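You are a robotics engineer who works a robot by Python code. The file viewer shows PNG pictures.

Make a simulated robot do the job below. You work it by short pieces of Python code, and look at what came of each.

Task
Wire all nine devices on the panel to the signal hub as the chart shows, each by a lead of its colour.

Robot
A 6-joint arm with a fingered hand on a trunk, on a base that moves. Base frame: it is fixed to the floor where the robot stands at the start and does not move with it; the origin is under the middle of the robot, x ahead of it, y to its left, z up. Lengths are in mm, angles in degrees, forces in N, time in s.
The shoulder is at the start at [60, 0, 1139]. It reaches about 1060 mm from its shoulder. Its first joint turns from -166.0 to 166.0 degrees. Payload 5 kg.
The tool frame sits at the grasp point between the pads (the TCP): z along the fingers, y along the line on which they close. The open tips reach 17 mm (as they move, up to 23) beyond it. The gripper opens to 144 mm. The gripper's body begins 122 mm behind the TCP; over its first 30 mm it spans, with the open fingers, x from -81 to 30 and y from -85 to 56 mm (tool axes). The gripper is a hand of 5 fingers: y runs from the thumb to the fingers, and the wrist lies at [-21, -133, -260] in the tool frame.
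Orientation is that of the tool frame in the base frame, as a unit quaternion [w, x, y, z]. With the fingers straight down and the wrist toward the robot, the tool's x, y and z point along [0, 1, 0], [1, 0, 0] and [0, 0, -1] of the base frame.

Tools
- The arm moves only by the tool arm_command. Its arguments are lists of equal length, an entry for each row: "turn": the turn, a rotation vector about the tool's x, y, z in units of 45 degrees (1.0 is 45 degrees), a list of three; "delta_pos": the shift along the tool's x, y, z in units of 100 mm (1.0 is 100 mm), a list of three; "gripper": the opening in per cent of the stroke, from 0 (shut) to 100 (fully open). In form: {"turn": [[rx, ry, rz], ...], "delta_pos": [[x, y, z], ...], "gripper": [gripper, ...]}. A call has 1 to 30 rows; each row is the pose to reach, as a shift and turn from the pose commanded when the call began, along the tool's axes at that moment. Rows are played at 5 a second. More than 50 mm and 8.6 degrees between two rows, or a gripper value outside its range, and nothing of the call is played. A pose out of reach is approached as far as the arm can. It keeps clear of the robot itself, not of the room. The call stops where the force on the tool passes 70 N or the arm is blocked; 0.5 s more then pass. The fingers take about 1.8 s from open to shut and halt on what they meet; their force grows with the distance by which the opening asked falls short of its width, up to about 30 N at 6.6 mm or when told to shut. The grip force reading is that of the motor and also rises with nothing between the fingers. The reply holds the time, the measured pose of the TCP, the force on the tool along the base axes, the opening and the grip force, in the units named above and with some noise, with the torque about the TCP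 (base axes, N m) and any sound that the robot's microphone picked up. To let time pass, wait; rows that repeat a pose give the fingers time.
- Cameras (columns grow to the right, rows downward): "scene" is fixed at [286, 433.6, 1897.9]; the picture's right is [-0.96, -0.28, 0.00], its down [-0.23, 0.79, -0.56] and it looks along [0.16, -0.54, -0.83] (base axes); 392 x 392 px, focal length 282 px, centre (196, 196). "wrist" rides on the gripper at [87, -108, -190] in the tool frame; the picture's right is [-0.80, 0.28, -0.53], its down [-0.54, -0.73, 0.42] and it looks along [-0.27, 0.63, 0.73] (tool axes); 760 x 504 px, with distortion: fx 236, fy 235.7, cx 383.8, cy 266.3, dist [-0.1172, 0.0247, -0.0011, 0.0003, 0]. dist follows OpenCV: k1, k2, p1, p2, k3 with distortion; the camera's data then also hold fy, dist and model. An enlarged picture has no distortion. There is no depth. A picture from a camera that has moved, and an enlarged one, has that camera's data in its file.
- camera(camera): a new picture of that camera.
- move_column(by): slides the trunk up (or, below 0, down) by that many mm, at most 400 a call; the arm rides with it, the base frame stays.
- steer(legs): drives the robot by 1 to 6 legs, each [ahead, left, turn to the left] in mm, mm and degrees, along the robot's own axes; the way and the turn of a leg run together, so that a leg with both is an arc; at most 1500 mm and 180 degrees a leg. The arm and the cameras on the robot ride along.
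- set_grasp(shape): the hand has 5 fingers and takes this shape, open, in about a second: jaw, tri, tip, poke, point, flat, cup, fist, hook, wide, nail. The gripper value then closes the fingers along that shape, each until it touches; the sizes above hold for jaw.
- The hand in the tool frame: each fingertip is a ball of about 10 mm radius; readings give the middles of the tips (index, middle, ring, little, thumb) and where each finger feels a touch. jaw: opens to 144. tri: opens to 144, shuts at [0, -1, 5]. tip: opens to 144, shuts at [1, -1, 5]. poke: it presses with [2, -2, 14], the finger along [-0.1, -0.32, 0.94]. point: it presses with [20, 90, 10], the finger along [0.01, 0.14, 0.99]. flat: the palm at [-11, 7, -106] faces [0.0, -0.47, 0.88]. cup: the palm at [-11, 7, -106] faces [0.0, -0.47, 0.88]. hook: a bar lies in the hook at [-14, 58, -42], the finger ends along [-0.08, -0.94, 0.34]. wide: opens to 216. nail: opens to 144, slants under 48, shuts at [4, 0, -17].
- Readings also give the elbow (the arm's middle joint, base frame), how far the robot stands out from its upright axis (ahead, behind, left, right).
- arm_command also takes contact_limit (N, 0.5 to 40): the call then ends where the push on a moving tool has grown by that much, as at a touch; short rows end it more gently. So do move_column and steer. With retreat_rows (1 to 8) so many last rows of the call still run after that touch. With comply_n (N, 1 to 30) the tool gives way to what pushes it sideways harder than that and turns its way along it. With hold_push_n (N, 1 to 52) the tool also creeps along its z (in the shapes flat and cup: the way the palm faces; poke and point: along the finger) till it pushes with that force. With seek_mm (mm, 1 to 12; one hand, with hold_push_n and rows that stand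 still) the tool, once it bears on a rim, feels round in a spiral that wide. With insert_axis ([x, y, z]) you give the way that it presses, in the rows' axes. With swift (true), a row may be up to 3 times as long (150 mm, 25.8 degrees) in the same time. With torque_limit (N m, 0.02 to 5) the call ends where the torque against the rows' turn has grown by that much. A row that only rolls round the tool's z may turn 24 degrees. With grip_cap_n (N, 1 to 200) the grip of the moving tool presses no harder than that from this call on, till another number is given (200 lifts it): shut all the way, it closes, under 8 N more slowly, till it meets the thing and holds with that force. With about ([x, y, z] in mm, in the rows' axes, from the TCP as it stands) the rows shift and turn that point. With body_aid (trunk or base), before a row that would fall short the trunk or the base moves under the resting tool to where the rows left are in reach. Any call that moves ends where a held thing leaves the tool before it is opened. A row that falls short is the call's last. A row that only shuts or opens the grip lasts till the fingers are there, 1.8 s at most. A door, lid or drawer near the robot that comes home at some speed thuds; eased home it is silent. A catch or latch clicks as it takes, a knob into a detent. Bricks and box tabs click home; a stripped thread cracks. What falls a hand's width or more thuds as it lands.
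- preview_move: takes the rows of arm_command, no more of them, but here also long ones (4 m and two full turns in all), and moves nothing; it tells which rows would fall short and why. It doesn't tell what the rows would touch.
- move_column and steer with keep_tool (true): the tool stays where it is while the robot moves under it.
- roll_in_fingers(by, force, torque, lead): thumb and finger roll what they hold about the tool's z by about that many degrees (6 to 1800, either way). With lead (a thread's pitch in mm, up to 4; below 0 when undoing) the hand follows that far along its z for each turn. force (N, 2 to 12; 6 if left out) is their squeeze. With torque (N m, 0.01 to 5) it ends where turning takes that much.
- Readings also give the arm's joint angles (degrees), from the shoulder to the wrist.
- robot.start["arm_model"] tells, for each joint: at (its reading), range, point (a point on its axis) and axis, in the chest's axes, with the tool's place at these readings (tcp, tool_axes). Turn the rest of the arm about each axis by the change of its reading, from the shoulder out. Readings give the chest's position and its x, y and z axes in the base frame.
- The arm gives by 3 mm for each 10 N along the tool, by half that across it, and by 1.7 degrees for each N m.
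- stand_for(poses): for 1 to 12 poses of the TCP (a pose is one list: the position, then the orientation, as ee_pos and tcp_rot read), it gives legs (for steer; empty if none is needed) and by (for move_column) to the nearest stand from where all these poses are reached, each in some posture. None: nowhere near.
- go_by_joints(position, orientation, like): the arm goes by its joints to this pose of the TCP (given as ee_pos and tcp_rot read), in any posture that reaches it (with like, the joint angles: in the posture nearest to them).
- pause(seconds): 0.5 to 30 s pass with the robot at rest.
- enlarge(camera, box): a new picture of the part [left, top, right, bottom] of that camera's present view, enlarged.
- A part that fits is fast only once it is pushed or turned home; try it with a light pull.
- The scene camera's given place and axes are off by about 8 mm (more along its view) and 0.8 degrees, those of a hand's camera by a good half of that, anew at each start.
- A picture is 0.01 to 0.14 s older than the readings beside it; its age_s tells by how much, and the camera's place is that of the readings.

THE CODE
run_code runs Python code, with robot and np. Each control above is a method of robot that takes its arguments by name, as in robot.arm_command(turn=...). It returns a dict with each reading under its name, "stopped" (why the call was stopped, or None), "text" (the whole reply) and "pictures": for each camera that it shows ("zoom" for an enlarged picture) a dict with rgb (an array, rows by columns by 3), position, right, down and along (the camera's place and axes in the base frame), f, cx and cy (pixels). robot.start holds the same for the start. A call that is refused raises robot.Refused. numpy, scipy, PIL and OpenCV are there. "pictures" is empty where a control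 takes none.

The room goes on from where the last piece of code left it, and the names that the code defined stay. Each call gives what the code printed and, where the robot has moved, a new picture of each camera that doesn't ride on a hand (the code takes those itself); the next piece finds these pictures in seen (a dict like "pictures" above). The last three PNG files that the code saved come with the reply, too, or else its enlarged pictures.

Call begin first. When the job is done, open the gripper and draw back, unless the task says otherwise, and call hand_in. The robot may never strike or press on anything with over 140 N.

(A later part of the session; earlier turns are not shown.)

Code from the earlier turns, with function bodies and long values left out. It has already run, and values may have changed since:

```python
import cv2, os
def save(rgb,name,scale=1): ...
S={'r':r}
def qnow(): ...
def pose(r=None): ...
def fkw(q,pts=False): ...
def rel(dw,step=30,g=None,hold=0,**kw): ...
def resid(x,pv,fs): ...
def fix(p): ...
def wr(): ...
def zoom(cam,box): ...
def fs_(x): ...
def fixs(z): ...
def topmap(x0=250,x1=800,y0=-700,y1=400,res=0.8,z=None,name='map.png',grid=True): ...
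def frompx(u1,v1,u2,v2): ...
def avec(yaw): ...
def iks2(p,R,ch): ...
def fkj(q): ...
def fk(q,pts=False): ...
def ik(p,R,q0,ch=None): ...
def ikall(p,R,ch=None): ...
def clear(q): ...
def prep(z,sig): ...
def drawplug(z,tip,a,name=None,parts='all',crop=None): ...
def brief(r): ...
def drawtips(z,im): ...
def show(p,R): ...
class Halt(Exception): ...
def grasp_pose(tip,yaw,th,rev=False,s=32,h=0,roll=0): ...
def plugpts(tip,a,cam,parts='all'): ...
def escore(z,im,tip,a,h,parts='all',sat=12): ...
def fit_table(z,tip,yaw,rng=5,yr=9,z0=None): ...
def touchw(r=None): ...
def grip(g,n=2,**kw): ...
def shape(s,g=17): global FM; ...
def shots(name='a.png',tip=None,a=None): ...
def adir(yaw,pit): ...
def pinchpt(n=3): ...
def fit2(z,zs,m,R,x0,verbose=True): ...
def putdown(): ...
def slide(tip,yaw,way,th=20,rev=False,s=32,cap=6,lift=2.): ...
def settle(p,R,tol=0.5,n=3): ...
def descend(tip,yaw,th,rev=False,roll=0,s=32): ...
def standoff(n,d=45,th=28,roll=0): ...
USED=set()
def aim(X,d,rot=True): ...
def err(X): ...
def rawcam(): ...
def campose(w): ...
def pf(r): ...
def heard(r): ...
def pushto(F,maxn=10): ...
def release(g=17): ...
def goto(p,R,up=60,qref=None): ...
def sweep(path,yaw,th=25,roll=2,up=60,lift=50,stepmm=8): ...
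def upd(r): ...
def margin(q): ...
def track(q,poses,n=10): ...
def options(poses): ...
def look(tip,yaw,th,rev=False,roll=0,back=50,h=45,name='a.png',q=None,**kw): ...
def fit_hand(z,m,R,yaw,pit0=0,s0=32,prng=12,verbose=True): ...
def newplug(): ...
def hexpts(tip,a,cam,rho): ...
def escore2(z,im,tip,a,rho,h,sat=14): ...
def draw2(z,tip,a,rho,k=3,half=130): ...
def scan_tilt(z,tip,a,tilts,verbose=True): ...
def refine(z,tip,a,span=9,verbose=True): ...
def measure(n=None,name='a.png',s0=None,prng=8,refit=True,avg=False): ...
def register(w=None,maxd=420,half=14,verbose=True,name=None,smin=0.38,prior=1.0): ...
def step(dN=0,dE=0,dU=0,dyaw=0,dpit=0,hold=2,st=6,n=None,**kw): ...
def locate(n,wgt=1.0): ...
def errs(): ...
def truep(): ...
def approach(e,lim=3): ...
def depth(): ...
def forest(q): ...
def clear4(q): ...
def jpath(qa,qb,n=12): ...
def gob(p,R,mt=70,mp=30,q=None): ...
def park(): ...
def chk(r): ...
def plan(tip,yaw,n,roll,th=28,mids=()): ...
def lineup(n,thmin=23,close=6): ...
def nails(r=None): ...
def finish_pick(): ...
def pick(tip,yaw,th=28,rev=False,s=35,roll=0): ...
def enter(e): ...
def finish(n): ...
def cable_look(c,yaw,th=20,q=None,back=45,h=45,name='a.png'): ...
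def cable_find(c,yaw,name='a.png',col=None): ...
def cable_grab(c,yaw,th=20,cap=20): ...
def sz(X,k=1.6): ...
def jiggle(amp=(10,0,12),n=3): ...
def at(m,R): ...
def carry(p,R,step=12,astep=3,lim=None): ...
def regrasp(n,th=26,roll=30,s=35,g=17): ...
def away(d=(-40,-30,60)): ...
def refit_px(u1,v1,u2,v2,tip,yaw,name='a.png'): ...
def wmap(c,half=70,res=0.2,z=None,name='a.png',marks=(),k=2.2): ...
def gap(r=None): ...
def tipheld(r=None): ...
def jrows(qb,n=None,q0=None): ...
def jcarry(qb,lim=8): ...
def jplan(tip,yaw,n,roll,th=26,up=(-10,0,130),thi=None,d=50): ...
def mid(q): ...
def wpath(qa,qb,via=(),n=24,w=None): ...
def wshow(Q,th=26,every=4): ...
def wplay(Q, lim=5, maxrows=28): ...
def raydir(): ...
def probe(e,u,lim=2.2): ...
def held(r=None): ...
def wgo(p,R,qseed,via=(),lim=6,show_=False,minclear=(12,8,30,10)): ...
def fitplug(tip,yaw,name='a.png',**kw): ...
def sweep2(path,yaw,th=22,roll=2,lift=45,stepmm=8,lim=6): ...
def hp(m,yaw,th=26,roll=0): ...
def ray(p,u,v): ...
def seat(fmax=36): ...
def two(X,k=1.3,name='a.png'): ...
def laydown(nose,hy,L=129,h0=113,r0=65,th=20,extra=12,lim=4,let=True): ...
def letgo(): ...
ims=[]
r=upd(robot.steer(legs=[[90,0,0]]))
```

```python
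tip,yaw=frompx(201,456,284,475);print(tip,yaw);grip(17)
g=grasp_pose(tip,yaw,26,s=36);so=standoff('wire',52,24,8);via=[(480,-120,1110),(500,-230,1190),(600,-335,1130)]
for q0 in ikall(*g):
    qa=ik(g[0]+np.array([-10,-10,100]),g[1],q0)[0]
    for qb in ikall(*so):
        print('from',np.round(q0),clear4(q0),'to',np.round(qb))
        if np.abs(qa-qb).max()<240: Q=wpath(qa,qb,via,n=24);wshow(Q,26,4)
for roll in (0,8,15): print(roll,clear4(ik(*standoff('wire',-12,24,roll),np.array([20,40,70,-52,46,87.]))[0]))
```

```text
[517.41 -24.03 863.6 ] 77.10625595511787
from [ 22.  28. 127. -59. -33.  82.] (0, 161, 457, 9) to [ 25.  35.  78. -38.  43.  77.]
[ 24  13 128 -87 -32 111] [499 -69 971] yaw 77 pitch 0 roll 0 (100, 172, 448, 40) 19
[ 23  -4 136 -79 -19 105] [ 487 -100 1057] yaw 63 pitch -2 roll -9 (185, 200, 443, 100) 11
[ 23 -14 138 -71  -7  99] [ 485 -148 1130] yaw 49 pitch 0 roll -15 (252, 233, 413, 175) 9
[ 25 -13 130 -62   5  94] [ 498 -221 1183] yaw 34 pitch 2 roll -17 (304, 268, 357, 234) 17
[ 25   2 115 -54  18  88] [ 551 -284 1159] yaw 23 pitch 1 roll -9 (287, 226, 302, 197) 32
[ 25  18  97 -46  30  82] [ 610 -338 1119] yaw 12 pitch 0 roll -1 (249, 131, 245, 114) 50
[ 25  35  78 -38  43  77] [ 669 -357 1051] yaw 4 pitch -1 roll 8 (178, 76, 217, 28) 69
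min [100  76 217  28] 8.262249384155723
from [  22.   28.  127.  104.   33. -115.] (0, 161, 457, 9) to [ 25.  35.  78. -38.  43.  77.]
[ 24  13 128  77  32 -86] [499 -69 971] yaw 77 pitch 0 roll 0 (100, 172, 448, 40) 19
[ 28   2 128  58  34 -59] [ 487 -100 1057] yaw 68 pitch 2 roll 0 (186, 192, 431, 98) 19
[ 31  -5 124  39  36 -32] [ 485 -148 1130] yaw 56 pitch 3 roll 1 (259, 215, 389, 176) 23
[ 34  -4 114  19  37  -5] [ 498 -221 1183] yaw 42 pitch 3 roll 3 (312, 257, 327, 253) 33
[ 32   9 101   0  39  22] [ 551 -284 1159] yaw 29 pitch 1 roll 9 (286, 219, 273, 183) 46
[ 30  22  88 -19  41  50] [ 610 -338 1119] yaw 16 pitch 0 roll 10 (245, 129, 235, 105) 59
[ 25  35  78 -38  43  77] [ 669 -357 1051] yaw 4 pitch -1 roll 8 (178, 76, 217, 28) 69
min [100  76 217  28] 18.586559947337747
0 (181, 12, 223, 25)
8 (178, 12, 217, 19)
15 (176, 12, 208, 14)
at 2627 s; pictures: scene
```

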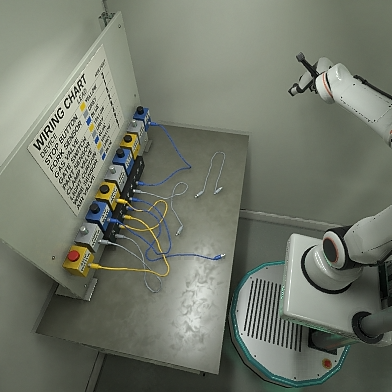

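```python
so=standoff('wire',52,24,0)
t2,y2=look(tip,yaw,26,q=np.array([22,28,127,104,33,-115.]),h=55)
```

```text
look [517.41 -24.03 863.6 ] 77.1 -> [521.01 -22.25 863.6 ] 76.1 0.58 [ 28.1  20.4 126.   82.7  34.2 -97.4]
at 2634 s; pictures: scene, a.png
```

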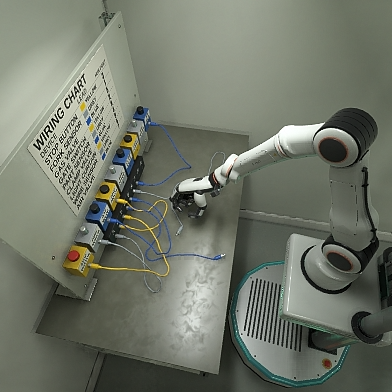

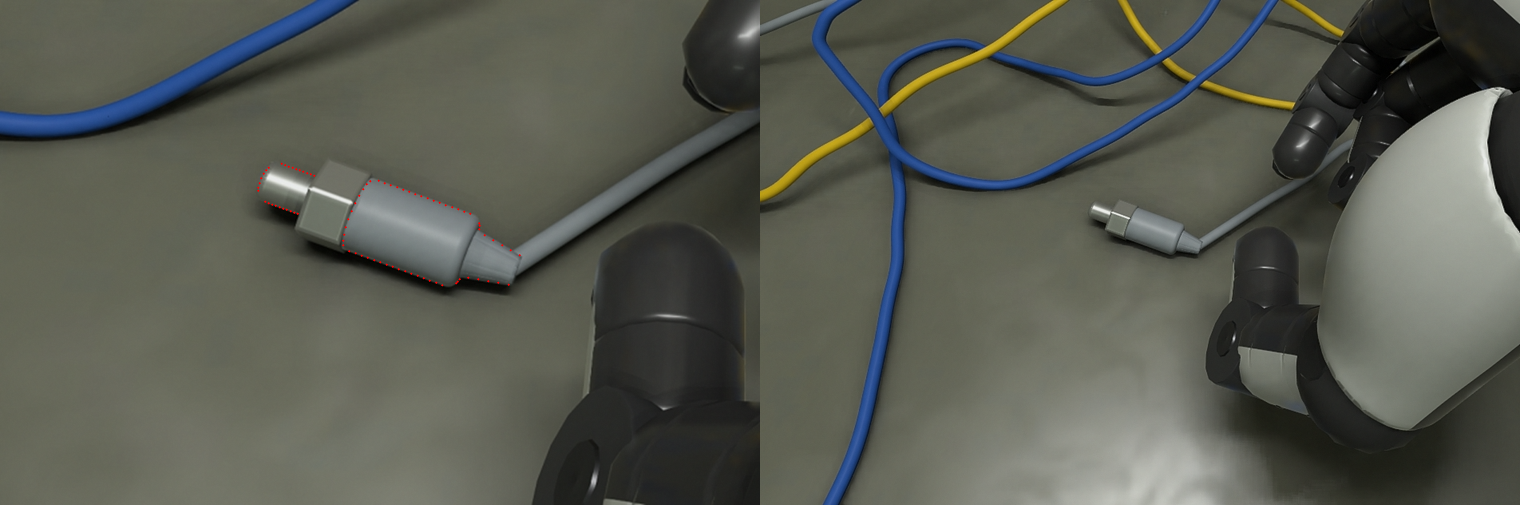

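```python
pick(t2,y2,26,s=35)
g=grasp_pose(t2,y2,26,s=36);p,R=pose();carry(g[0]+np.array([-15,-10,100]),R,step=8,lim=3);brief(S['r'])
qb=ik(*so,np.array([25,35,78,-45,43,80.]))[0]
Q=wpath(qnow(),qb,via,n=24);print(np.min([clear4(q) for q in Q],0),min(margin(q) for q in Q))
wplay(Q[:13],lim=2.5);brief(S['r']);two((580,-220,980),1.6)
```

```text
STOPPED: stopped in row 12: the force on the tool changed by as much as was asked; the commanded po
tips above table 12.4 xy err [-0.02 -0.11] touch [[-3.2, 15.1, -6.6], None, None, None, [-3.5, -15.9, -7.3]] [[526.9, -61.2, 860.3], [496.7, -54.2, 860.7]] [0.6, 0.7, 2.8]
down 12.2 1.91 [[-2.8, 16.2, -6.8], None, None, None, [-2.9, -20.1, -6.8]]
{'ee_pos': [513.9, -50.8, 854.3], 'contact_force': [-1.6, -0.2, 2.1], 'mean force': [-0.5, -0.05, 2.82], 'gripper_width': 9.8, 'gripper_force': 4.3, 'touch': [[4.6, 4.9, -14.8], None, None, None, [1.0, -12.5, -12.8]]} tips [4.8, 14.0, -15.7] [3.9, -18.2, -18.5] []
{'ee_pos': [513.9, -51.5, 863.8], 'contact_force': [0.3, -0.5, -0.9], 'mean force': [-0.06, 0.15, -0.11], 'gripper_width': 7.3, 'gripper_force': 13.3, 'touch': [[3.6, 5.2, -15.2], None, None, None, [3.4, -8.1, -15.1]]} tips [4.7, 12.3, -16.5] [3.3, -16.1, -17.8] []
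{'ee_pos': [497.2, -63.6, 955.5], 'contact_force': [-1.0, 0.6, 0.3], 'mean force': None, 'gripper_width': 7.3, 'gripper_force': 13.5, 'touch': [[4.0, 4.7, -15.3], None, None, None, [3.0, -8.3, -15.1]]} tips [4.7, 12.3, -16.5] [3.3, -16.1, -17.8] []
[102  76 223  33] 17.5
q [ 32.   -4.5 114.4  13.   35.4   1.7]
{'ee_pos': [502.3, -219.7, 1164.5], 'contact_force': [0.5, -0.5, -0.1], 'mean force': None, 'gripper_width': 6.4, 'gripper_force': 13.6, 'touch': [[4.3, 5.3, -15.1], None, None, None, [3.0, -7.8, -14.9]]} tips [4.7, 12.3, -16.5] [4.0, -16.6, -17.1] []
at 2662 s; pictures: scene, a.png
```

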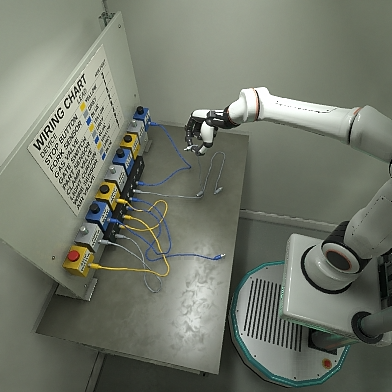

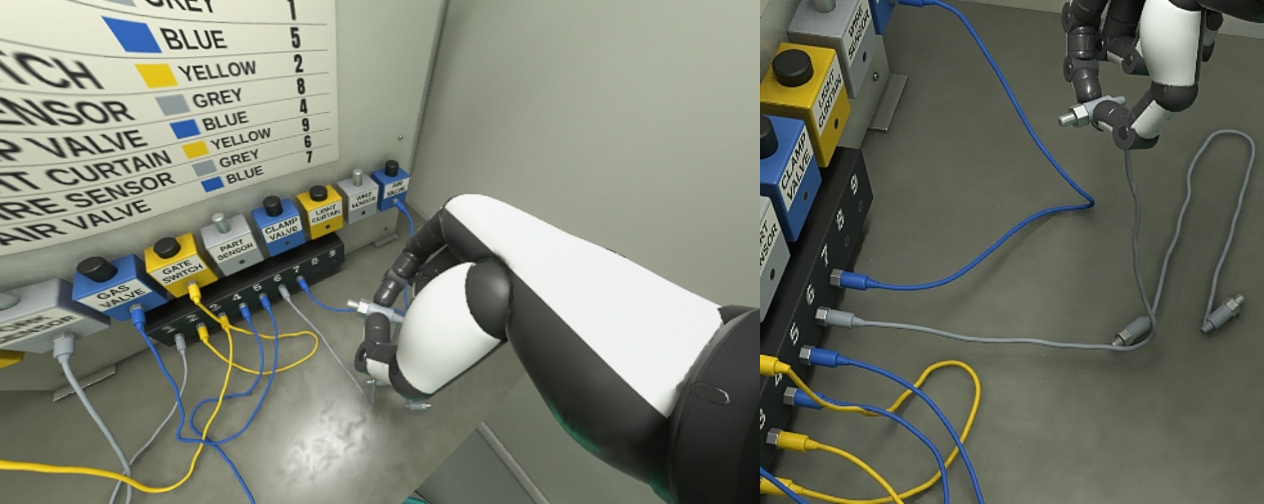

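```python
wplay(np.vstack([qnow()[None],Q[13:]]),lim=3);brief(S['r'])
e=lineup('wire',thmin=13)
```

```text
q [ 22.4  33.5  82.8 -53.9  39.4  91.7]
{'ee_pos': [672.3, -359.8, 1036.6], 'contact_force': [0.4, 0.3, 1.0], 'mean force': None, 'gripper_width': 6.3, 'gripper_force': 13.6, 'touch': [[4.5, 5.4, -15.4], None, None, None, [3.0, -8.1, -15.2]]} tips [4.7, 12.3, -16.5] [4.0, -16.6, -17.1] []
tilt scan -9:0.37 -7:0.41 -4:0.43 -2:0.44 1:0.43 4:0.44 6:0.41
tip tool [30.41 -2.12  2.54] lean 24.3 skew -2.0 s 31.5 grip 6.3 13.5
register ['light', 'wire', 8, 9] shift [ 0.82 -0.7  -0.27] sd [0.27 0.26 0.2 ] res 0.02
tip-socket (in,right,up,yaw,pitch) [-54.74   0.41   1.81  -1.91  -0.07]
register ['light', 'wire'] shift [ 0.6  -1.16  0.02] sd [0.39 0.38 0.36] res 0.01
rel change [-0.28  0.7  -0.13]
tip-socket (in,right,up,yaw,pitch) [-27.92   0.54   0.17  -0.06   1.2 ]
tilt scan -7:0.36 -5:0.37 -2:0.40 0:0.44 3:0.42 6:0.43 8:0.39
tip tool [31.4  -1.78  2.38] lean 23.3 skew -1.4 s 32.3 grip 5.6 13.7
tip-socket (in,right,up,yaw,pitch) [-5.19  0.33  0.56  0.43  2.21]
lean 25.5 (180, 27, 224)
at 2678 s; pictures: scene, a.png
```

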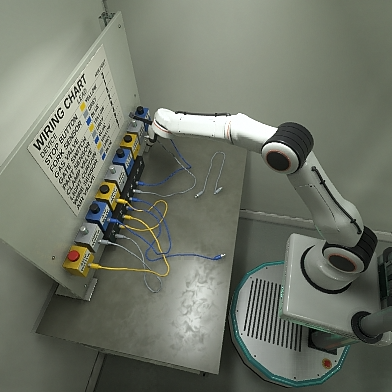

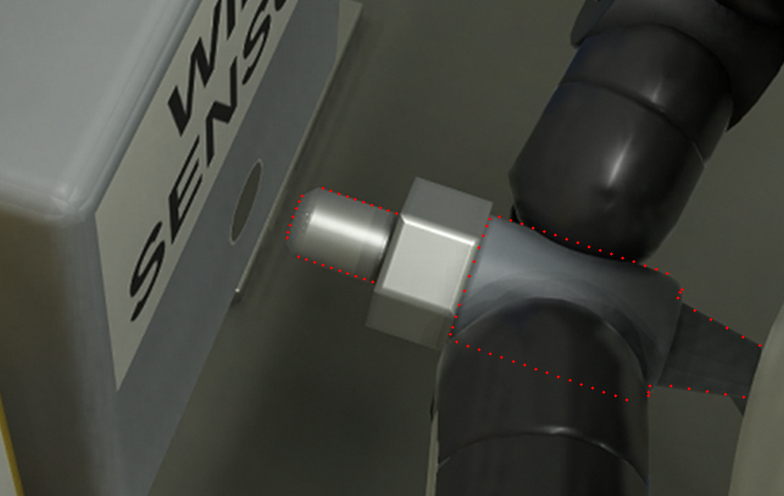

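```python
d=probe(e,0.6)
if d>2.2 and pf(S['r'])[0]<2.8: finish('wire')
```

```text
STOPPED: stopped in row 12: the force on the tool changed by as much as was asked; the commanded po
depth 2.2 force [-0.1   0.63 -0.3 ] 5.8 13.8
4.4:3(0,-0) 6.1:6(1,0) 7.5:10(0,1) 7.9:11(0,-1) 9.8:9(0,0)['heard: snap'] 11.7:11(-2,0) 11.8:13(-2,0) 12.1:14(-1,0) 12.1:17(0,1) 11.9:20(-2,1)
pull [-5.05  4.76 -0.95] depth 11.3 re-pushed 11.9 rest 11.8
done wire {1, 2, 3, 4, 5, 6, 7, 'wire', 'fork', 'air', 'gas', 'stop', 'gate'}
at 2713 s; pictures: scene, b.png
```

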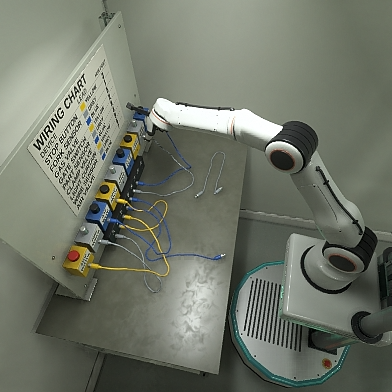

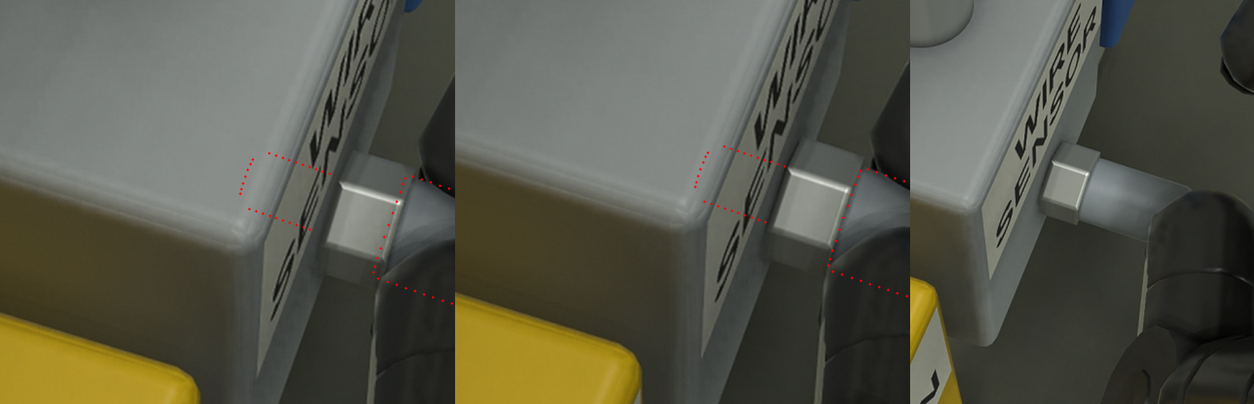

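```python
away((-40,0,70));topmap(280,800,-620,100,0.62)
```

```text
at 2720 s; pictures: scene, map.png
```

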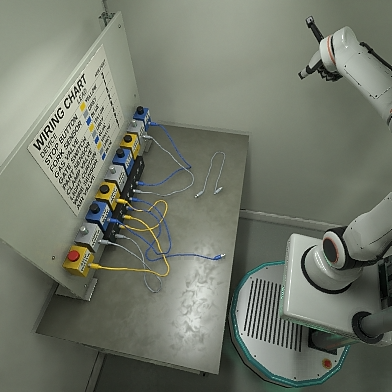

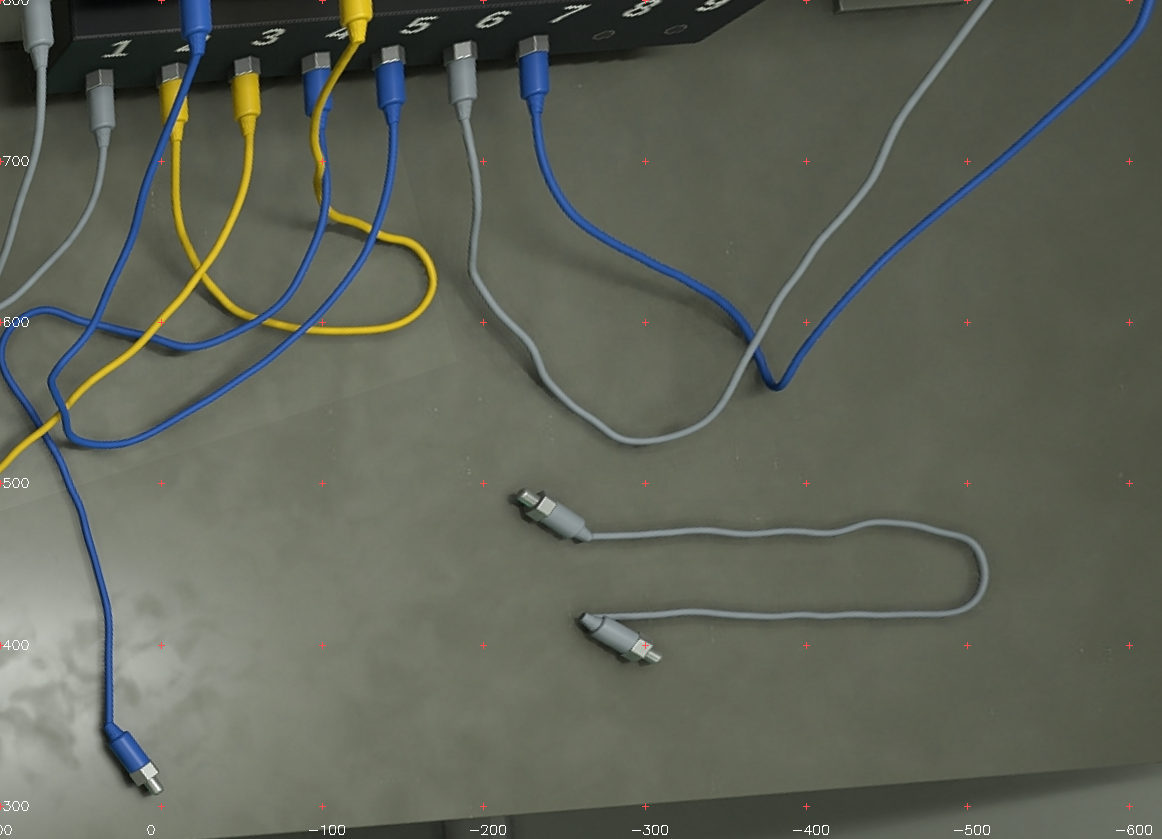

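```python
tip,yaw=frompx(520,492,591,539);print(tip,yaw);grip(17)
g=grasp_pose(tip,yaw,26,s=36);so=standoff(8,52,26,28);via=[(520,-215,1010),(600,-215,985)]
opts=[]
for q0 in ikall(*g):
    qa=ik(g[0]+np.array([-5,10,80]),g[1],q0)[0]
    for qb in ikall(*so):
        print('from',np.round(q0),track(q0,[g,(g[0]+np.array([-5,10,80]),g[1])])[:4],'to',np.round(qb))
        if np.abs(qa-qb).max()<240: Q=wpath(qa,qb,via,n=24);wshow(Q,26,4)
```

```text
[ 495.29 -221.9   863.6 ] 56.496563017585814
from [ 41.  30. 123. -61. -32.  85.] (np.float64(0.0), 2, 21, 29) to [ 22.  38.  88. -11.  35.  70.]
[ 41  18 126 -81 -29 105] [ 470 -242  951] yaw 56 pitch 0 roll 0 (80, 228, 300, 94) 21
[ 34  13 128 -69 -18  99] [ 495 -228  981] yaw 48 pitch 0 roll -2 (111, 210, 321, 94) 19
[ 28   9 127 -57  -8  94] [ 521 -215 1010] yaw 40 pitch 0 roll -2 (140, 192, 341, 101) 20
[ 23  15 120 -46   3  88] [ 560 -215  997] yaw 32 pitch 0 roll 1 (127, 159, 345, 80) 27
[ 20  22 111 -34  14  82] [ 599 -215  985] yaw 23 pitch 1 roll 8 (113, 125, 348, 63) 36
[ 20  30 100 -22  24  76] [ 630 -227  960] yaw 13 pitch 0 roll 17 (85, 102, 336, 36) 47
[ 22  38  88 -11  35  70] [ 660 -240  935] yaw 4 pitch 0 roll 28 (57, 76, 313, 20) 59
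min [ 57  76 300  20] 18.76195395433004
from [  41.   30.  123.  103.   32. -112.] (np.float64(0.0), 2, 21, 29) to [ 22.  38.  88. -11.  35.  70.]
[ 41  18 126  85  29 -89] [ 470 -242  951] yaw 56 pitch 0 roll 0 (80, 228, 300, 94) 21
[ 39  17 121  69  30 -63] [ 495 -228  981] yaw 51 pitch 5 roll 5 (109, 206, 308, 84) 26
[ 35  16 117  53  31 -36] [ 521 -215 1010] yaw 45 pitch 8 roll 12 (131, 184, 319, 85) 30
[ 32  22 108  37  32 -10] [ 560 -215  997] yaw 37 pitch 8 roll 19 (114, 150, 320, 62) 39
[ 28  27 101  21  33  17] [ 599 -215  985] yaw 27 pitch 5 roll 25 (102, 120, 326, 44) 46
[25 33 94  5 34 43] [ 630 -227  960] yaw 16 pitch 2 roll 28 (80, 100, 323, 23) 53
[ 22  38  88 -11  35  70] [ 660 -240  935] yaw 4 pitch 0 roll 28 (57, 76, 313, 20) 59
min [ 57  76 300  20] 21.251277100363083
at 2721 s; pictures: scene
```

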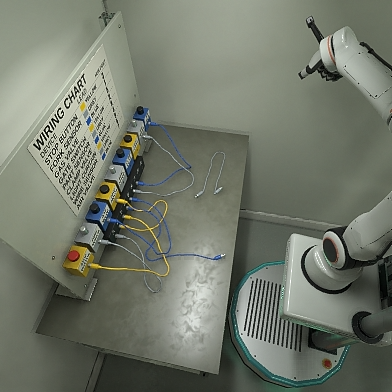

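```python
t2,y2=look(tip,yaw,26,q=np.array([41,30,123,-61,-32,85.]),h=55)
if S['score']>0.52:
    pick(t2,y2,26,s=36)
    g=grasp_pose(t2,y2,26,s=36);p,R=pose();carry(g[0]+np.array([-8,12,80]),R,step=8,lim=3);brief(S['r'])
    qb=ik(*so,np.array([22,38,88,-11,35,70.]))[0]
    Q=wpath(qnow(),qb,via,n=24);wplay(Q[:17],lim=3);brief(S['r']);two((560,-300,930),1.7,'b.png')
```

```text
look [ 495.29 -221.9   863.6 ] 56.5 -> [ 496.36 -219.1   863.6 ] 56.8 0.58 [ 47.3  22.8 122.6 -81.3 -33.8 102.9]
STOPPED: stopped in row 14: the force on the tool changed by as much as was asked; the commanded po
tips above table 11.9 xy err [0.63 0.2 ] touch [[-3.4, 15.5, -6.9], None, None, None, None] [[489.4, -258.8, 859.9], None] [0.4, 0.9, 1.0]
down 11.7 2.72 [[-3.3, 15.3, -6.6], None, None, None, [-2.0, -17.2, -6.8]]
{'ee_pos': [479.1, -246.3, 854.4], 'contact_force': [0.4, -0.6, 2.3], 'mean force': [-0.37, 0.37, 2.08], 'gripper_width': 8.8, 'gripper_force': 2.9, 'touch': [[2.8, 5.4, -14.0], None, None, None, [2.0, -9.4, -12.7]]} tips [4.6, 13.0, -16.0] [4.3, -18.3, -18.6] []
{'ee_pos': [479.4, -245.3, 863.6], 'contact_force': [-0.2, -0.6, -0.9], 'mean force': [-0.15, 0.14, -0.33], 'gripper_width': 5.9, 'gripper_force': 13.6, 'touch': [[4.0, 5.6, -13.9], None, None, None, [2.9, -8.2, -15.3]]} tips [5.0, 12.0, -16.6] [3.6, -16.3, -17.9] []
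{'ee_pos': [471.9, -233.8, 934.1], 'contact_force': [1.0, -0.1, 0.0], 'mean force': None, 'gripper_width': 5.9, 'gripper_force': 13.1, 'touch': [[3.9, 4.9, -13.8], None, None, None, [3.1, -7.6, -14.4]]} tips [5.0, 12.0, -16.6] [4.6, -15.7, -18.6] []
q [ 20.3  21.6 110.6 -32.5  13.5  80. ]
{'ee_pos': [602.1, -210.5, 968.6], 'contact_force': [-0.4, 0.1, 0.2], 'mean force': None, 'gripper_width': 5.3, 'gripper_force': 13.3, 'touch': [[3.9, 5.0, -13.8], None, None, None, [2.9, -8.1, -14.8]]} tips [5.5, 11.8, -15.4] [4.6, -15.7, -18.6] []
at 2750 s; pictures: scene, a.png, b.png
```

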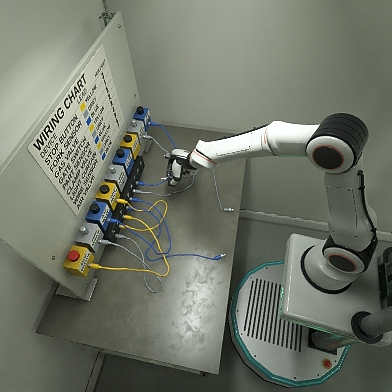

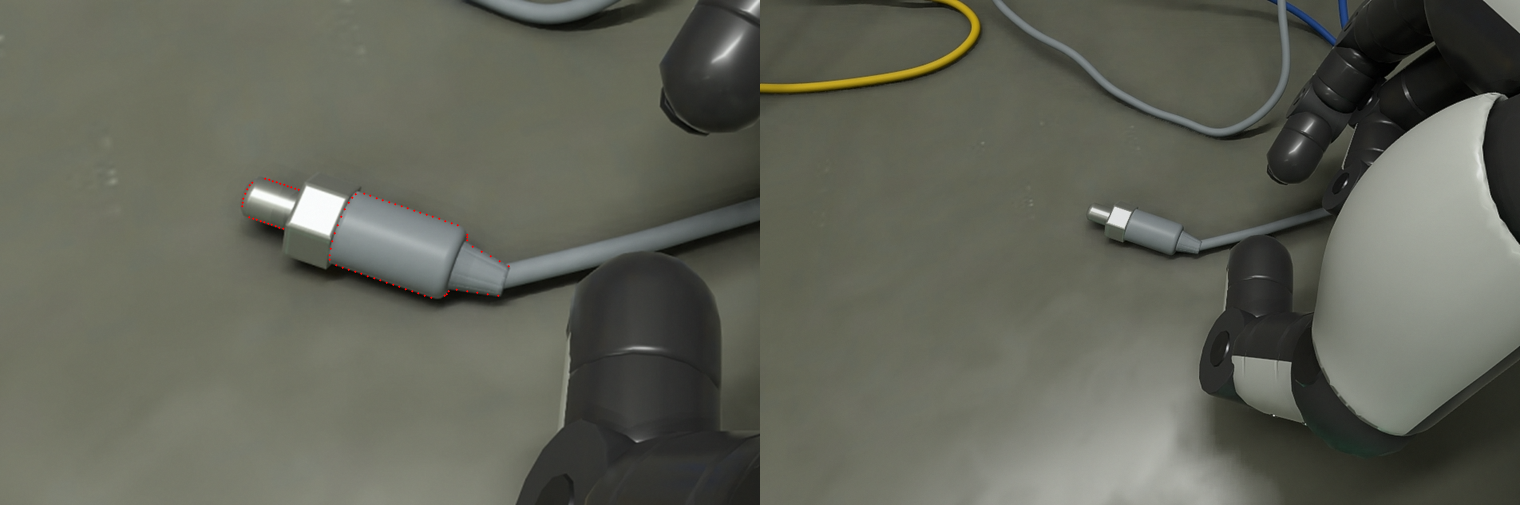

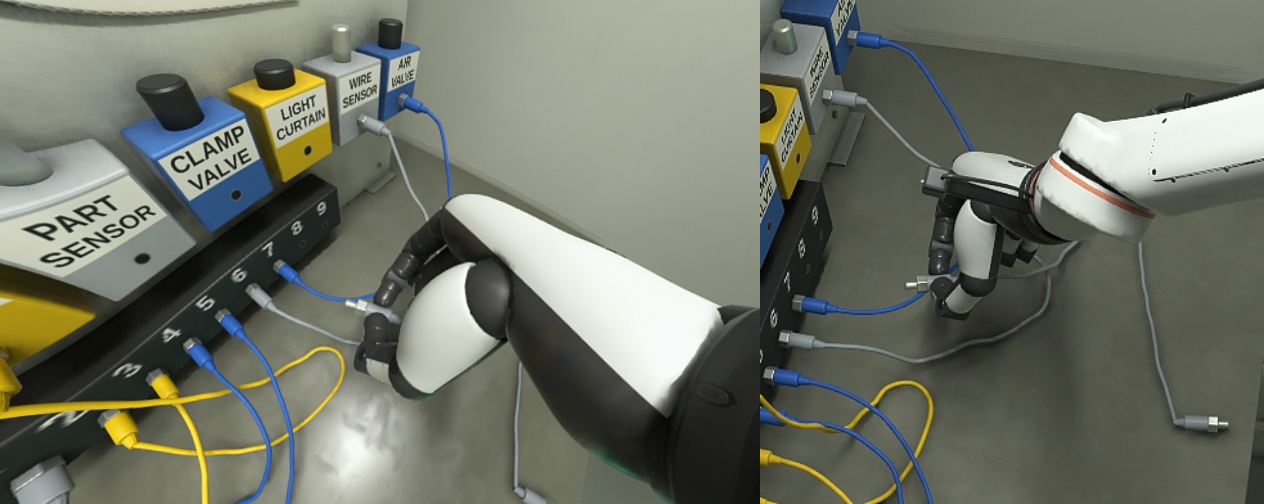

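```python
wplay(np.vstack([qnow()[None],Q[17:]]),lim=3);brief(S['r']);two((600,-280,950),1.7,'b.png')
e=lineup(8)
```

```text
q [ 22.3  38.3  87.7 -10.5  34.9  69.7]
{'ee_pos': [664.6, -233.4, 921.6], 'contact_force': [0.1, -0.1, 0.0], 'mean force': None, 'gripper_width': 5.5, 'gripper_force': 13.8, 'touch': [[4.3, 5.9, -14.1], None, None, None, [3.1, -7.7, -15.0]]} tips [4.6, 11.7, -15.9] [4.6, -15.7, -18.6] []
tilt scan -5:0.38 -2:0.39 1:0.42 4:0.44 7:0.45 10:0.41 13:0.38
tip tool [32.58 -2.82  2.37] lean 21.8 skew -2.4 s 33.2 grip 5.5 13.0
register ['clamp', 'light', 8, 9] shift [-0.25 -0.76 -0.81] sd [0.2  0.2  0.13] res 0.03
tip-socket (in,right,up,yaw,pitch) [-51.86   0.02   3.37  -0.11   5.11]
register ['clamp', 'light', 8, 9] shift [ 0.99 -0.23  0.  ] sd [0.15 0.17 0.13] res 0.06
rel change [0.27 0.57 0.5 ]
tip-socket (in,right,up,yaw,pitch) [-28.18   0.25  -0.19  -0.05   1.98]
tilt scan -8:0.44 -5:0.47 -2:0.49 1:0.50 4:0.52 7:0.45 10:0.41
tip tool [32.54 -3.27  2.5 ] lean 21.7 skew -3.0 s 33.2 grip 5.1 14.1
tip-socket (in,right,up,yaw,pitch) [-5.97 -0.4   0.05 -0.47  2.22]
lean 23.5 (57, 27, 313)
at 2759 s; pictures: scene, b.png, a.png
```

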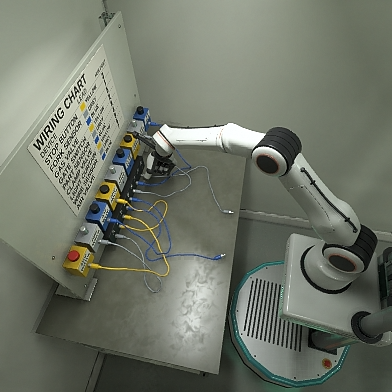

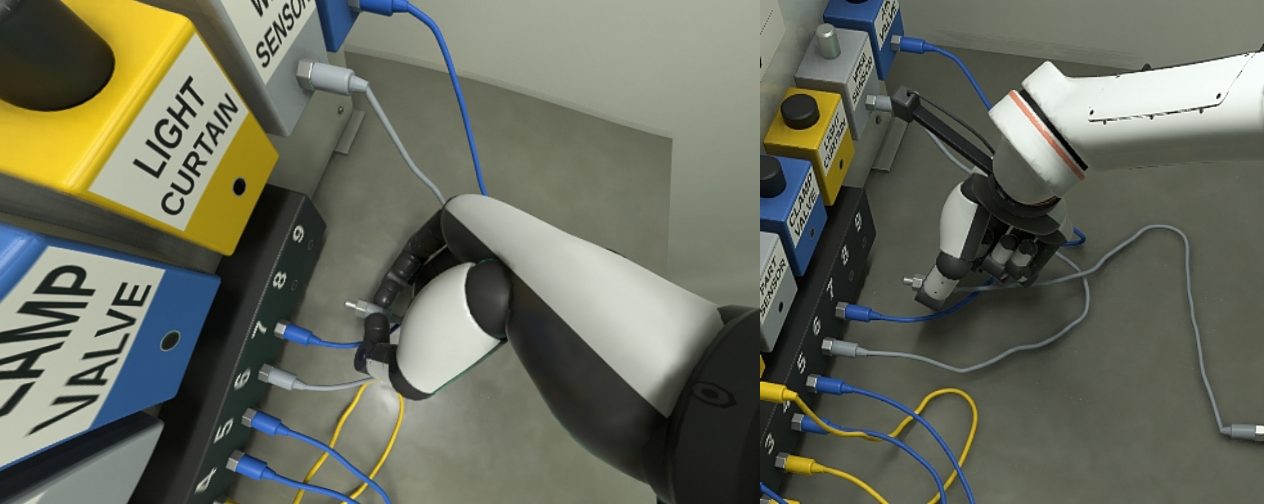

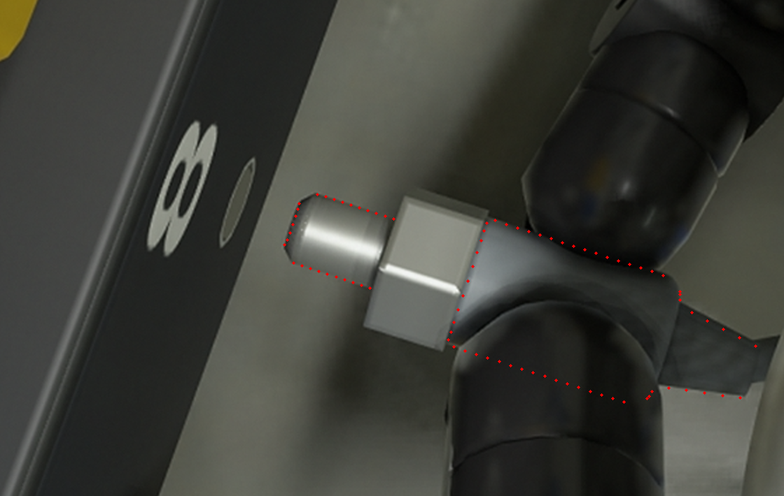

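```python
d=probe(e,0.5)
if d>2.2 and pf(S['r'])[0]<2.8: finish(8)
```

```text
STOPPED: stopped in row 13: the force on the tool changed by as much as was asked; the commanded po
depth 2.0 force [ 1.54  0.38 -1.34] 4.4 18.5
at 2764 s; pictures: scene, b.png
```

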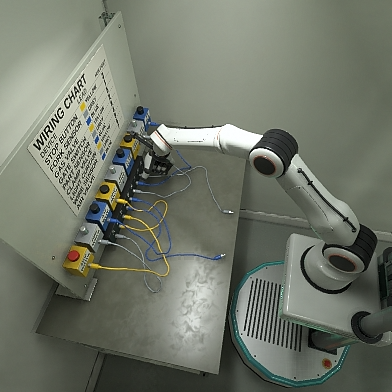

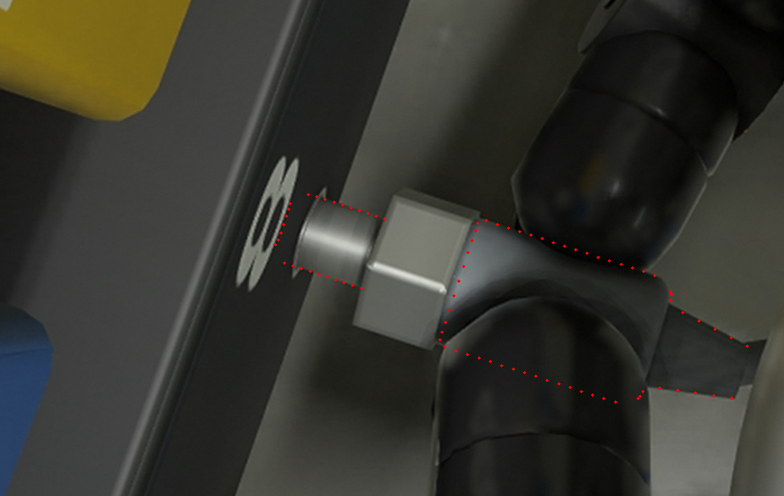

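```python
finish(8)
```

```text
3.8:3(0,-1) 5.8:6(1,-1) 6.2:8(-1,1) 7.4:12(-1,1) 10.2:9(-1,0)['heard: snap'] 10.9:10(-1,0) 11.0:15(-1,1) 13.3:15(-2,1) 13.5:16(-1,1) 13.9:17(-0,0) 14.2:21(-1,1)
pull [-4.63  1.47 -1.78] depth 12.2 re-pushed 13.7 rest 13.0
done 8 {1, 2, 3, 4, 5, 6, 7, 8, 'wire', 'fork', 'air', 'gas', 'stop', 'gate'}
at 2794 s; pictures: scene, b.png
```

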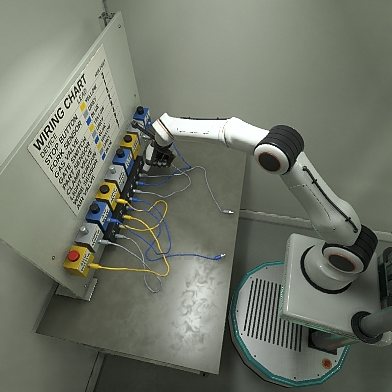

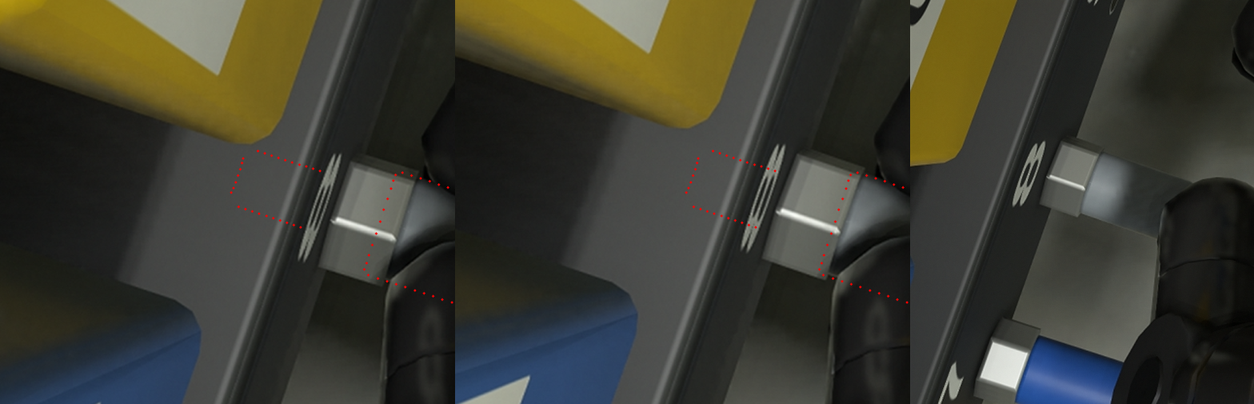

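```python
import inspect
print(pose(), qnow())
```

```text
(array([ 713.3, -246.6,  954.5]), array([[ 0.93,  0.04,  0.36],
       [-0.14, -0.88,  0.45],
       [ 0.34, -0.47, -0.81]])) [ 21.2  45.3  69.6 -17.1  51.5  66.9]
at 2794 s; pictures: none, as the robot has not moved
```

```python
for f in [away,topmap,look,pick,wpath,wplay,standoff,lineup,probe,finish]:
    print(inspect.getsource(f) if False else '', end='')
away((-50,0,60))
print(pose())
r=robot.camera(camera='wrist')
save(r['pictures']['wrist']['rgb'],'a.png') if False else None
from PIL import Image
Image.fromarray(r['pictures']['wrist']['rgb']).save('a.png')
```

```text
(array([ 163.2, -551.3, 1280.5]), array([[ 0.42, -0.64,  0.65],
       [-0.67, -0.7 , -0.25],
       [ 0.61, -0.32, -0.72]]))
at 2801 s; pictures: scene, a.png
```

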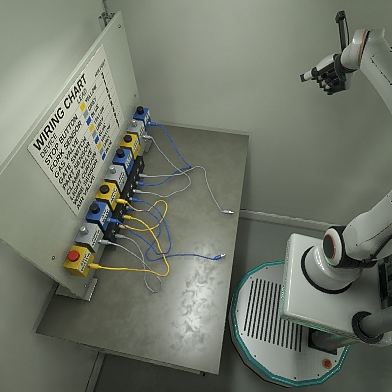

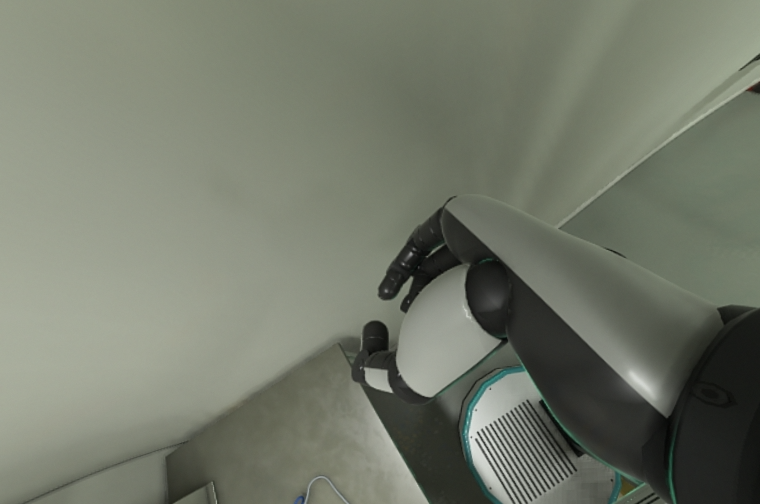

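```python
topmap()
print(robot.pause(seconds=0.5)['text'])
```

```text
clock: 2801.8
ee_pos: [163.5, -550.6, 1280.2]
tcp_rot: [-0.021, 0.843, -0.387, 0.373]
contact_force: [-0.3, 0.1, 0.3]
mean force: [-0.03, 0.44, -0.02]
torque: [-0.02, 0.03, 0.04]
gripper_width: 25.3
gripper_force: 0.1
shape: nail
fingertips: [[2.9, 22.4, -16.1], [-13.0, -5.5, -66.8], [-36.1, -10.2, -79.5], [-51.4, -12.8, -87.1], [2.2, -23.1, -17.7]]
joint angles: [74.7, -10.0, 0.0, 104.8, -17.0, 53.2, 64.4]
elbow: [-38.6, 23.7, 1492.8]
trunk travel left (down, up): [-548.0, 42.0]
robot x, y, heading: [-88.2, 1.5, -0.0]
stands out: [319.0, 319.0, 319.0, 605.0]
chest position: [-91.3, -1.5, 1139.3]
chest axes: [[1.0, -0.0026, 0.0002], [0.0026, 1.0, 0.0005], [-0.0002, -0.0005, 1.0]]
at 2802 s; pictures: scene, map.png
```

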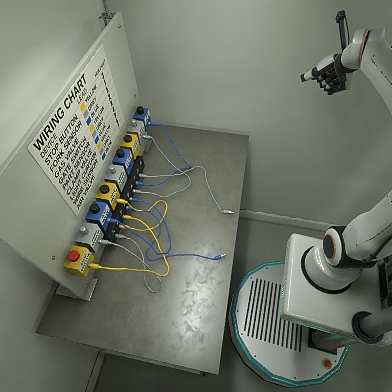

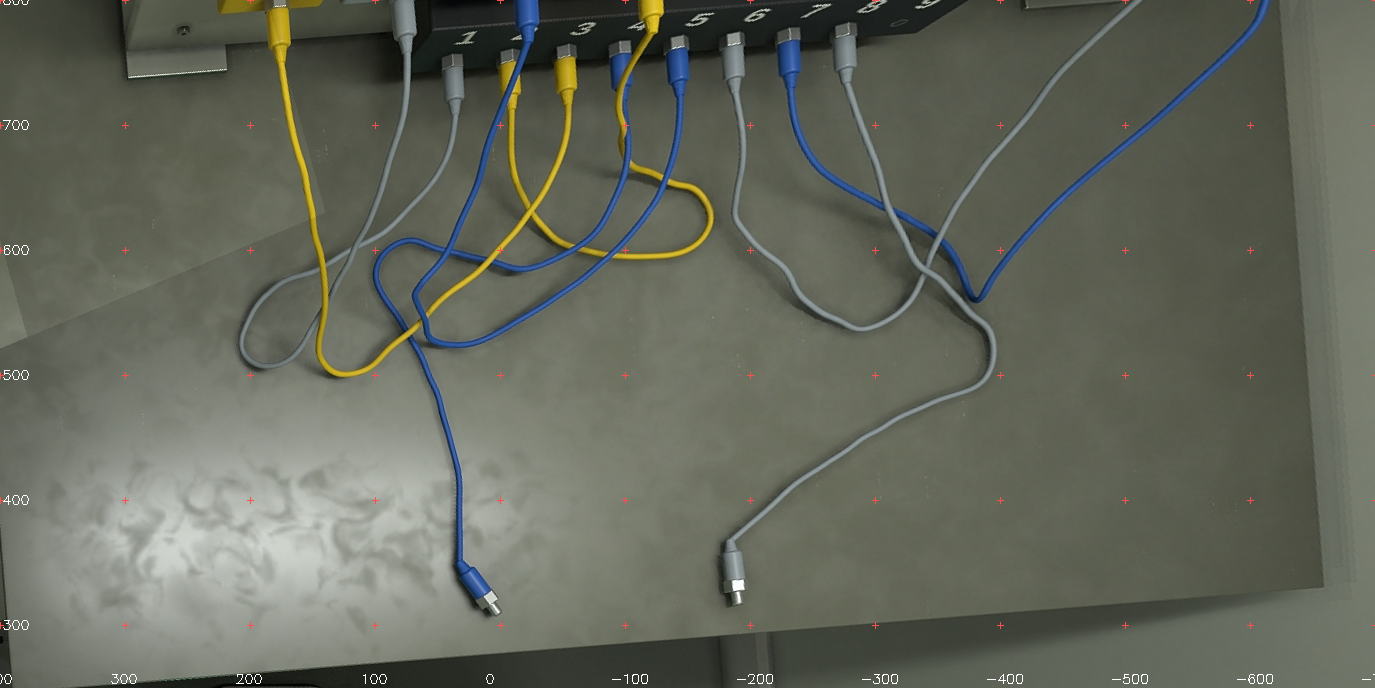

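```python
tip,yaw=frompx(737,605,731,540); print(tip,yaw)
tipB,yawB=frompx(498,612,460,562); print(tipB,yawB)
print(USED)
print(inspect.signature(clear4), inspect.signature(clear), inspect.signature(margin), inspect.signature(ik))
print(S.keys())
for b in (-88,-140,-180,-230):
    ch=np.array([b-3,-1.5,1139.3])
    for rev in (False,True):
        p,R=grasp_pose(tip,yaw,26,rev=rev,s=36)
        try:
            qs=ikall(p,R,ch)
        except Exception as e:
            print('err',e); qs=[]
        print(b,rev,p,[np.round(q,0) if not isinstance(q,tuple) else q for q in qs])
p,R=standoff('part',52,24,4); print(p,R, ikall(p,R))
```

```text
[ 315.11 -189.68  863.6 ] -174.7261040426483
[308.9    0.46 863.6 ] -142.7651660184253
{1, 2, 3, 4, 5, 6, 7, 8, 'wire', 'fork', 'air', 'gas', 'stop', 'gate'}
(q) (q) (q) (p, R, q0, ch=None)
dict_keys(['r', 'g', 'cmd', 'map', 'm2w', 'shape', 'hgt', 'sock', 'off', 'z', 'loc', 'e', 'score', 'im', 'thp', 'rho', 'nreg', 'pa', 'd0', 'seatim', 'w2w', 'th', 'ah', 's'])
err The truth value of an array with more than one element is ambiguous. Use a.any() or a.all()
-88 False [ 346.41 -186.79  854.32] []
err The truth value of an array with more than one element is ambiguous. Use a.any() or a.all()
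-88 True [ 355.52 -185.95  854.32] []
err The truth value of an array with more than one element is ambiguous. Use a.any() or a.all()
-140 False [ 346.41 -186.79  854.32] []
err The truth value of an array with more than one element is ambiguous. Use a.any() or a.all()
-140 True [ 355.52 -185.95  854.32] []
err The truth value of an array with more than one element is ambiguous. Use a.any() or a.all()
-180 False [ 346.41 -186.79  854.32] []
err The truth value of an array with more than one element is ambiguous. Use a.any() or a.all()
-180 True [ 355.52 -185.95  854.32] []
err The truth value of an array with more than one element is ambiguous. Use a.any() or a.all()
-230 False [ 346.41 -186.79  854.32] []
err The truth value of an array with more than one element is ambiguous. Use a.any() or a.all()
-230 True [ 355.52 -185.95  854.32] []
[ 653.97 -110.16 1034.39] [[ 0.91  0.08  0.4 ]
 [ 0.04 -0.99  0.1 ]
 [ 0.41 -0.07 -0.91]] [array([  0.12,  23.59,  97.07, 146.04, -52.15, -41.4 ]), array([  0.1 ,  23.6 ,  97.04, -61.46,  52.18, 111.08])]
at 2802 s; pictures: none, as the robot has not moved
```

```python
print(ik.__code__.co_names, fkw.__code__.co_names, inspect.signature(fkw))
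for b in (-88,-120,-180,-230):
    ch=(np.array([b-3,-1.5,1139.3]),np.eye(3))
    for rev in (False,True):
        p,R=grasp_pose(tip,yaw,26,rev=rev,s=36)
        try:
            qs=ikall(p,R,ch)
        except Exception as e:
            print('err',e); qs=[]
        print(b,rev,[np.round(q,0) for q in qs])
```

```text
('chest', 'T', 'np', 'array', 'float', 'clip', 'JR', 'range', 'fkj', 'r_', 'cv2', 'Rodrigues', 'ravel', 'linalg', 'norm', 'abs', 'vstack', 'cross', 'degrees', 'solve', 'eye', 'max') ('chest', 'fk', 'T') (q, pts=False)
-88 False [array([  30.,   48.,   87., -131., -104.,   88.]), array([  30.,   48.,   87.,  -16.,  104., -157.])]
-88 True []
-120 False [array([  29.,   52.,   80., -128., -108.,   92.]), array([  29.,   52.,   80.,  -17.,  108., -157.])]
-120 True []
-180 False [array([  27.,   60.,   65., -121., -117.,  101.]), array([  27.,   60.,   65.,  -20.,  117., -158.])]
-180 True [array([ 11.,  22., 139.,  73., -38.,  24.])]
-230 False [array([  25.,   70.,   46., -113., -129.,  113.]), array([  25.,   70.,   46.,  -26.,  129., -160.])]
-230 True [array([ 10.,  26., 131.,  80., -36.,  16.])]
at 2802 s; pictures: none, as the robot has not moved
```

```python
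p,R=grasp_pose(tip,yaw,26,s=36)
qa_list=ikall(p+[0,0,110],R)
ps,Rs=standoff('part',60,24,4)
qb_list=ikall(ps,Rs)
print(qa_list,qb_list)
for qa in qa_list:
    for qb in qb_list:
        print('---',np.round(qa),np.round(qb))
        try:
            Q=wpath(qa,qb,[np.array([480,-150,1100.])],n=24)
            wshow(Q)
        except Exception as e: print('err',e)
```

```text
[array([  30.29,   37.84,   87.56, -123.59, -118.01,   98.32]), array([  30.3 ,   37.85,   87.53,  -23.18,  118.04, -161.26])] [array([  0.19,  22.43,  98.78, 145.5 , -51.67, -41.02]), array([  0.17,  22.44,  98.75, -61.72,  51.69, 111.74])]
--- [  30.   38.   88. -124. -118.   98.] [  0.  22.  99. 145. -52. -41.]
[  30   38   88 -124 -118   98] [ 351 -186  981] yaw -174 pitch 0 roll 0 (110, 199, 294, 141) 40
[  53   30  112  -79 -107   75] [ 393 -174 1020] yaw 126 pitch -15 roll -37 (123, 284, 222, 194) 35
[ 50  16 144 -34 -96  52] [ 436 -163 1059] yaw 80 pitch -11 roll -52 (151, 281, 383, 175) 3
[ 25   5 153  11 -85  29] [ 478 -151 1098] yaw 55 pitch -15 roll -56 (187, 240, 445, 158) -6
[  2   9 143  56 -74   5] [ 532 -138 1084] yaw 36 pitch -15 roll -49 (178, 183, 464, 99) 4
[ -7  16 120 101 -63 -18] [ 587 -125 1068] yaw 18 pitch -10 roll -30 (177, 131, 477, 50) 27
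[  0  22  99 145 -52 -41] [ 642 -112 1051] yaw 4 pitch -1 roll 4 (180, 84, 466, 24) 19
min [110  84 208  24] -6.102975052985073
--- [  30.   38.   88. -124. -118.   98.] [  0.  22.  99. -62.  52. 112.]
[  30   38   88 -124 -118   98] [ 351 -186  981] yaw -174 pitch 0 roll 0 (110, 199, 294, 141) 40
[  40   22  103 -113  -90  101] [ 393 -174 1020] yaw 141 pitch -11 roll -2 (150, 242, 272, 164) 44
[  40    7  121 -103  -61  103] [ 436 -163 1059] yaw 104 pitch -14 roll -8 (188, 243, 335, 157) 26
[ 32  -5 131 -93 -33 105] [ 478 -151 1098] yaw 76 pitch -11 roll -15 (221, 218, 403, 159) 16
[ 19  -1 129 -82  -5 107] [ 532 -138 1084] yaw 54 pitch -5 roll -11 (210, 165, 415, 120) 18
[  7   8 119 -72  23 110] [ 587 -125 1068] yaw 31 pitch -2 roll -4 (197, 126, 442, 69) 28
[  0  22  99 -62  52 112] [ 642 -112 1051] yaw 4 pitch -1 roll 4 (180, 84, 466, 24) 48
min [110  84 267  24] 15.662295058115319
--- [  30.   38.   88.  -23.  118. -161.] [  0.  22.  99. 145. -52. -41.]
[  30   38   88  -23  118 -161] [ 351 -186  981] yaw -174 pitch 0 roll 0 (110, 199, 294, 141) 11
[  35   21  102    5   90 -141] [ 393 -174 1020] yaw 160 pitch -18 roll 3 (148, 239, 305, 152) 31
[  36    6  117   33   61 -121] [ 436 -163 1059] yaw 125 pitch -29 roll -3 (189, 231, 355, 149) 30
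[  30   -5  128   61   33 -101] [ 478 -151 1098] yaw 88 pitch -26 roll -14 (222, 212, 427, 156) 19
[ 19  -1 128  89   5 -81] [ 532 -138 1084] yaw 61 pitch -14 roll -14 (208, 158, 422, 121) 19
[  7   8 119 117 -23 -61] [ 587 -125 1068] yaw 34 pitch -5 roll -7 (197, 122, 442, 70) 28
[  0  22  99 145 -52 -41] [ 642 -112 1051] yaw 4 pitch -1 roll 4 (180, 84, 466, 24) 19
min [110  84 294  24] 10.744718489139956
--- [  30.   38.   88.  -23.  118. -161.] [  0.  22.  99. -62.  52. 112.]
[  30   38   88  -23  118 -161] [ 351 -186  981] yaw -174 pitch 0 roll 0 (110, 199, 294, 141) 11
[  20   33   85  -30  107 -116] [ 393 -174 1020] yaw 165 pitch 5 roll 32 (133, 170, 384, 106) 56
[ 14  28  84 -36  96 -70] [ 436 -163 1059] yaw 138 pitch -13 roll 50 (167, 166, 446, 99) 63
[ 10  20  88 -42  85 -25] [ 478 -151 1098] yaw 105 pitch -36 roll 35 (215, 152, 434, 132) 59
[  6  20  91 -49  74  21] [ 532 -138 1084] yaw 60 pitch -41 roll 15 (209, 117, 434, 122) 56
[  2  20  96 -55  63  66] [ 587 -125 1068] yaw 26 pitch -25 roll 2 (196, 112, 454, 66) 51
[  0  22  99 -62  52 112] [ 642 -112 1051] yaw 4 pitch -1 roll 4 (180, 84, 466, 24) 48
min [110  84 294  24] 10.744718489139956
at 2802 s; pictures: none, as the robot has not moved
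```

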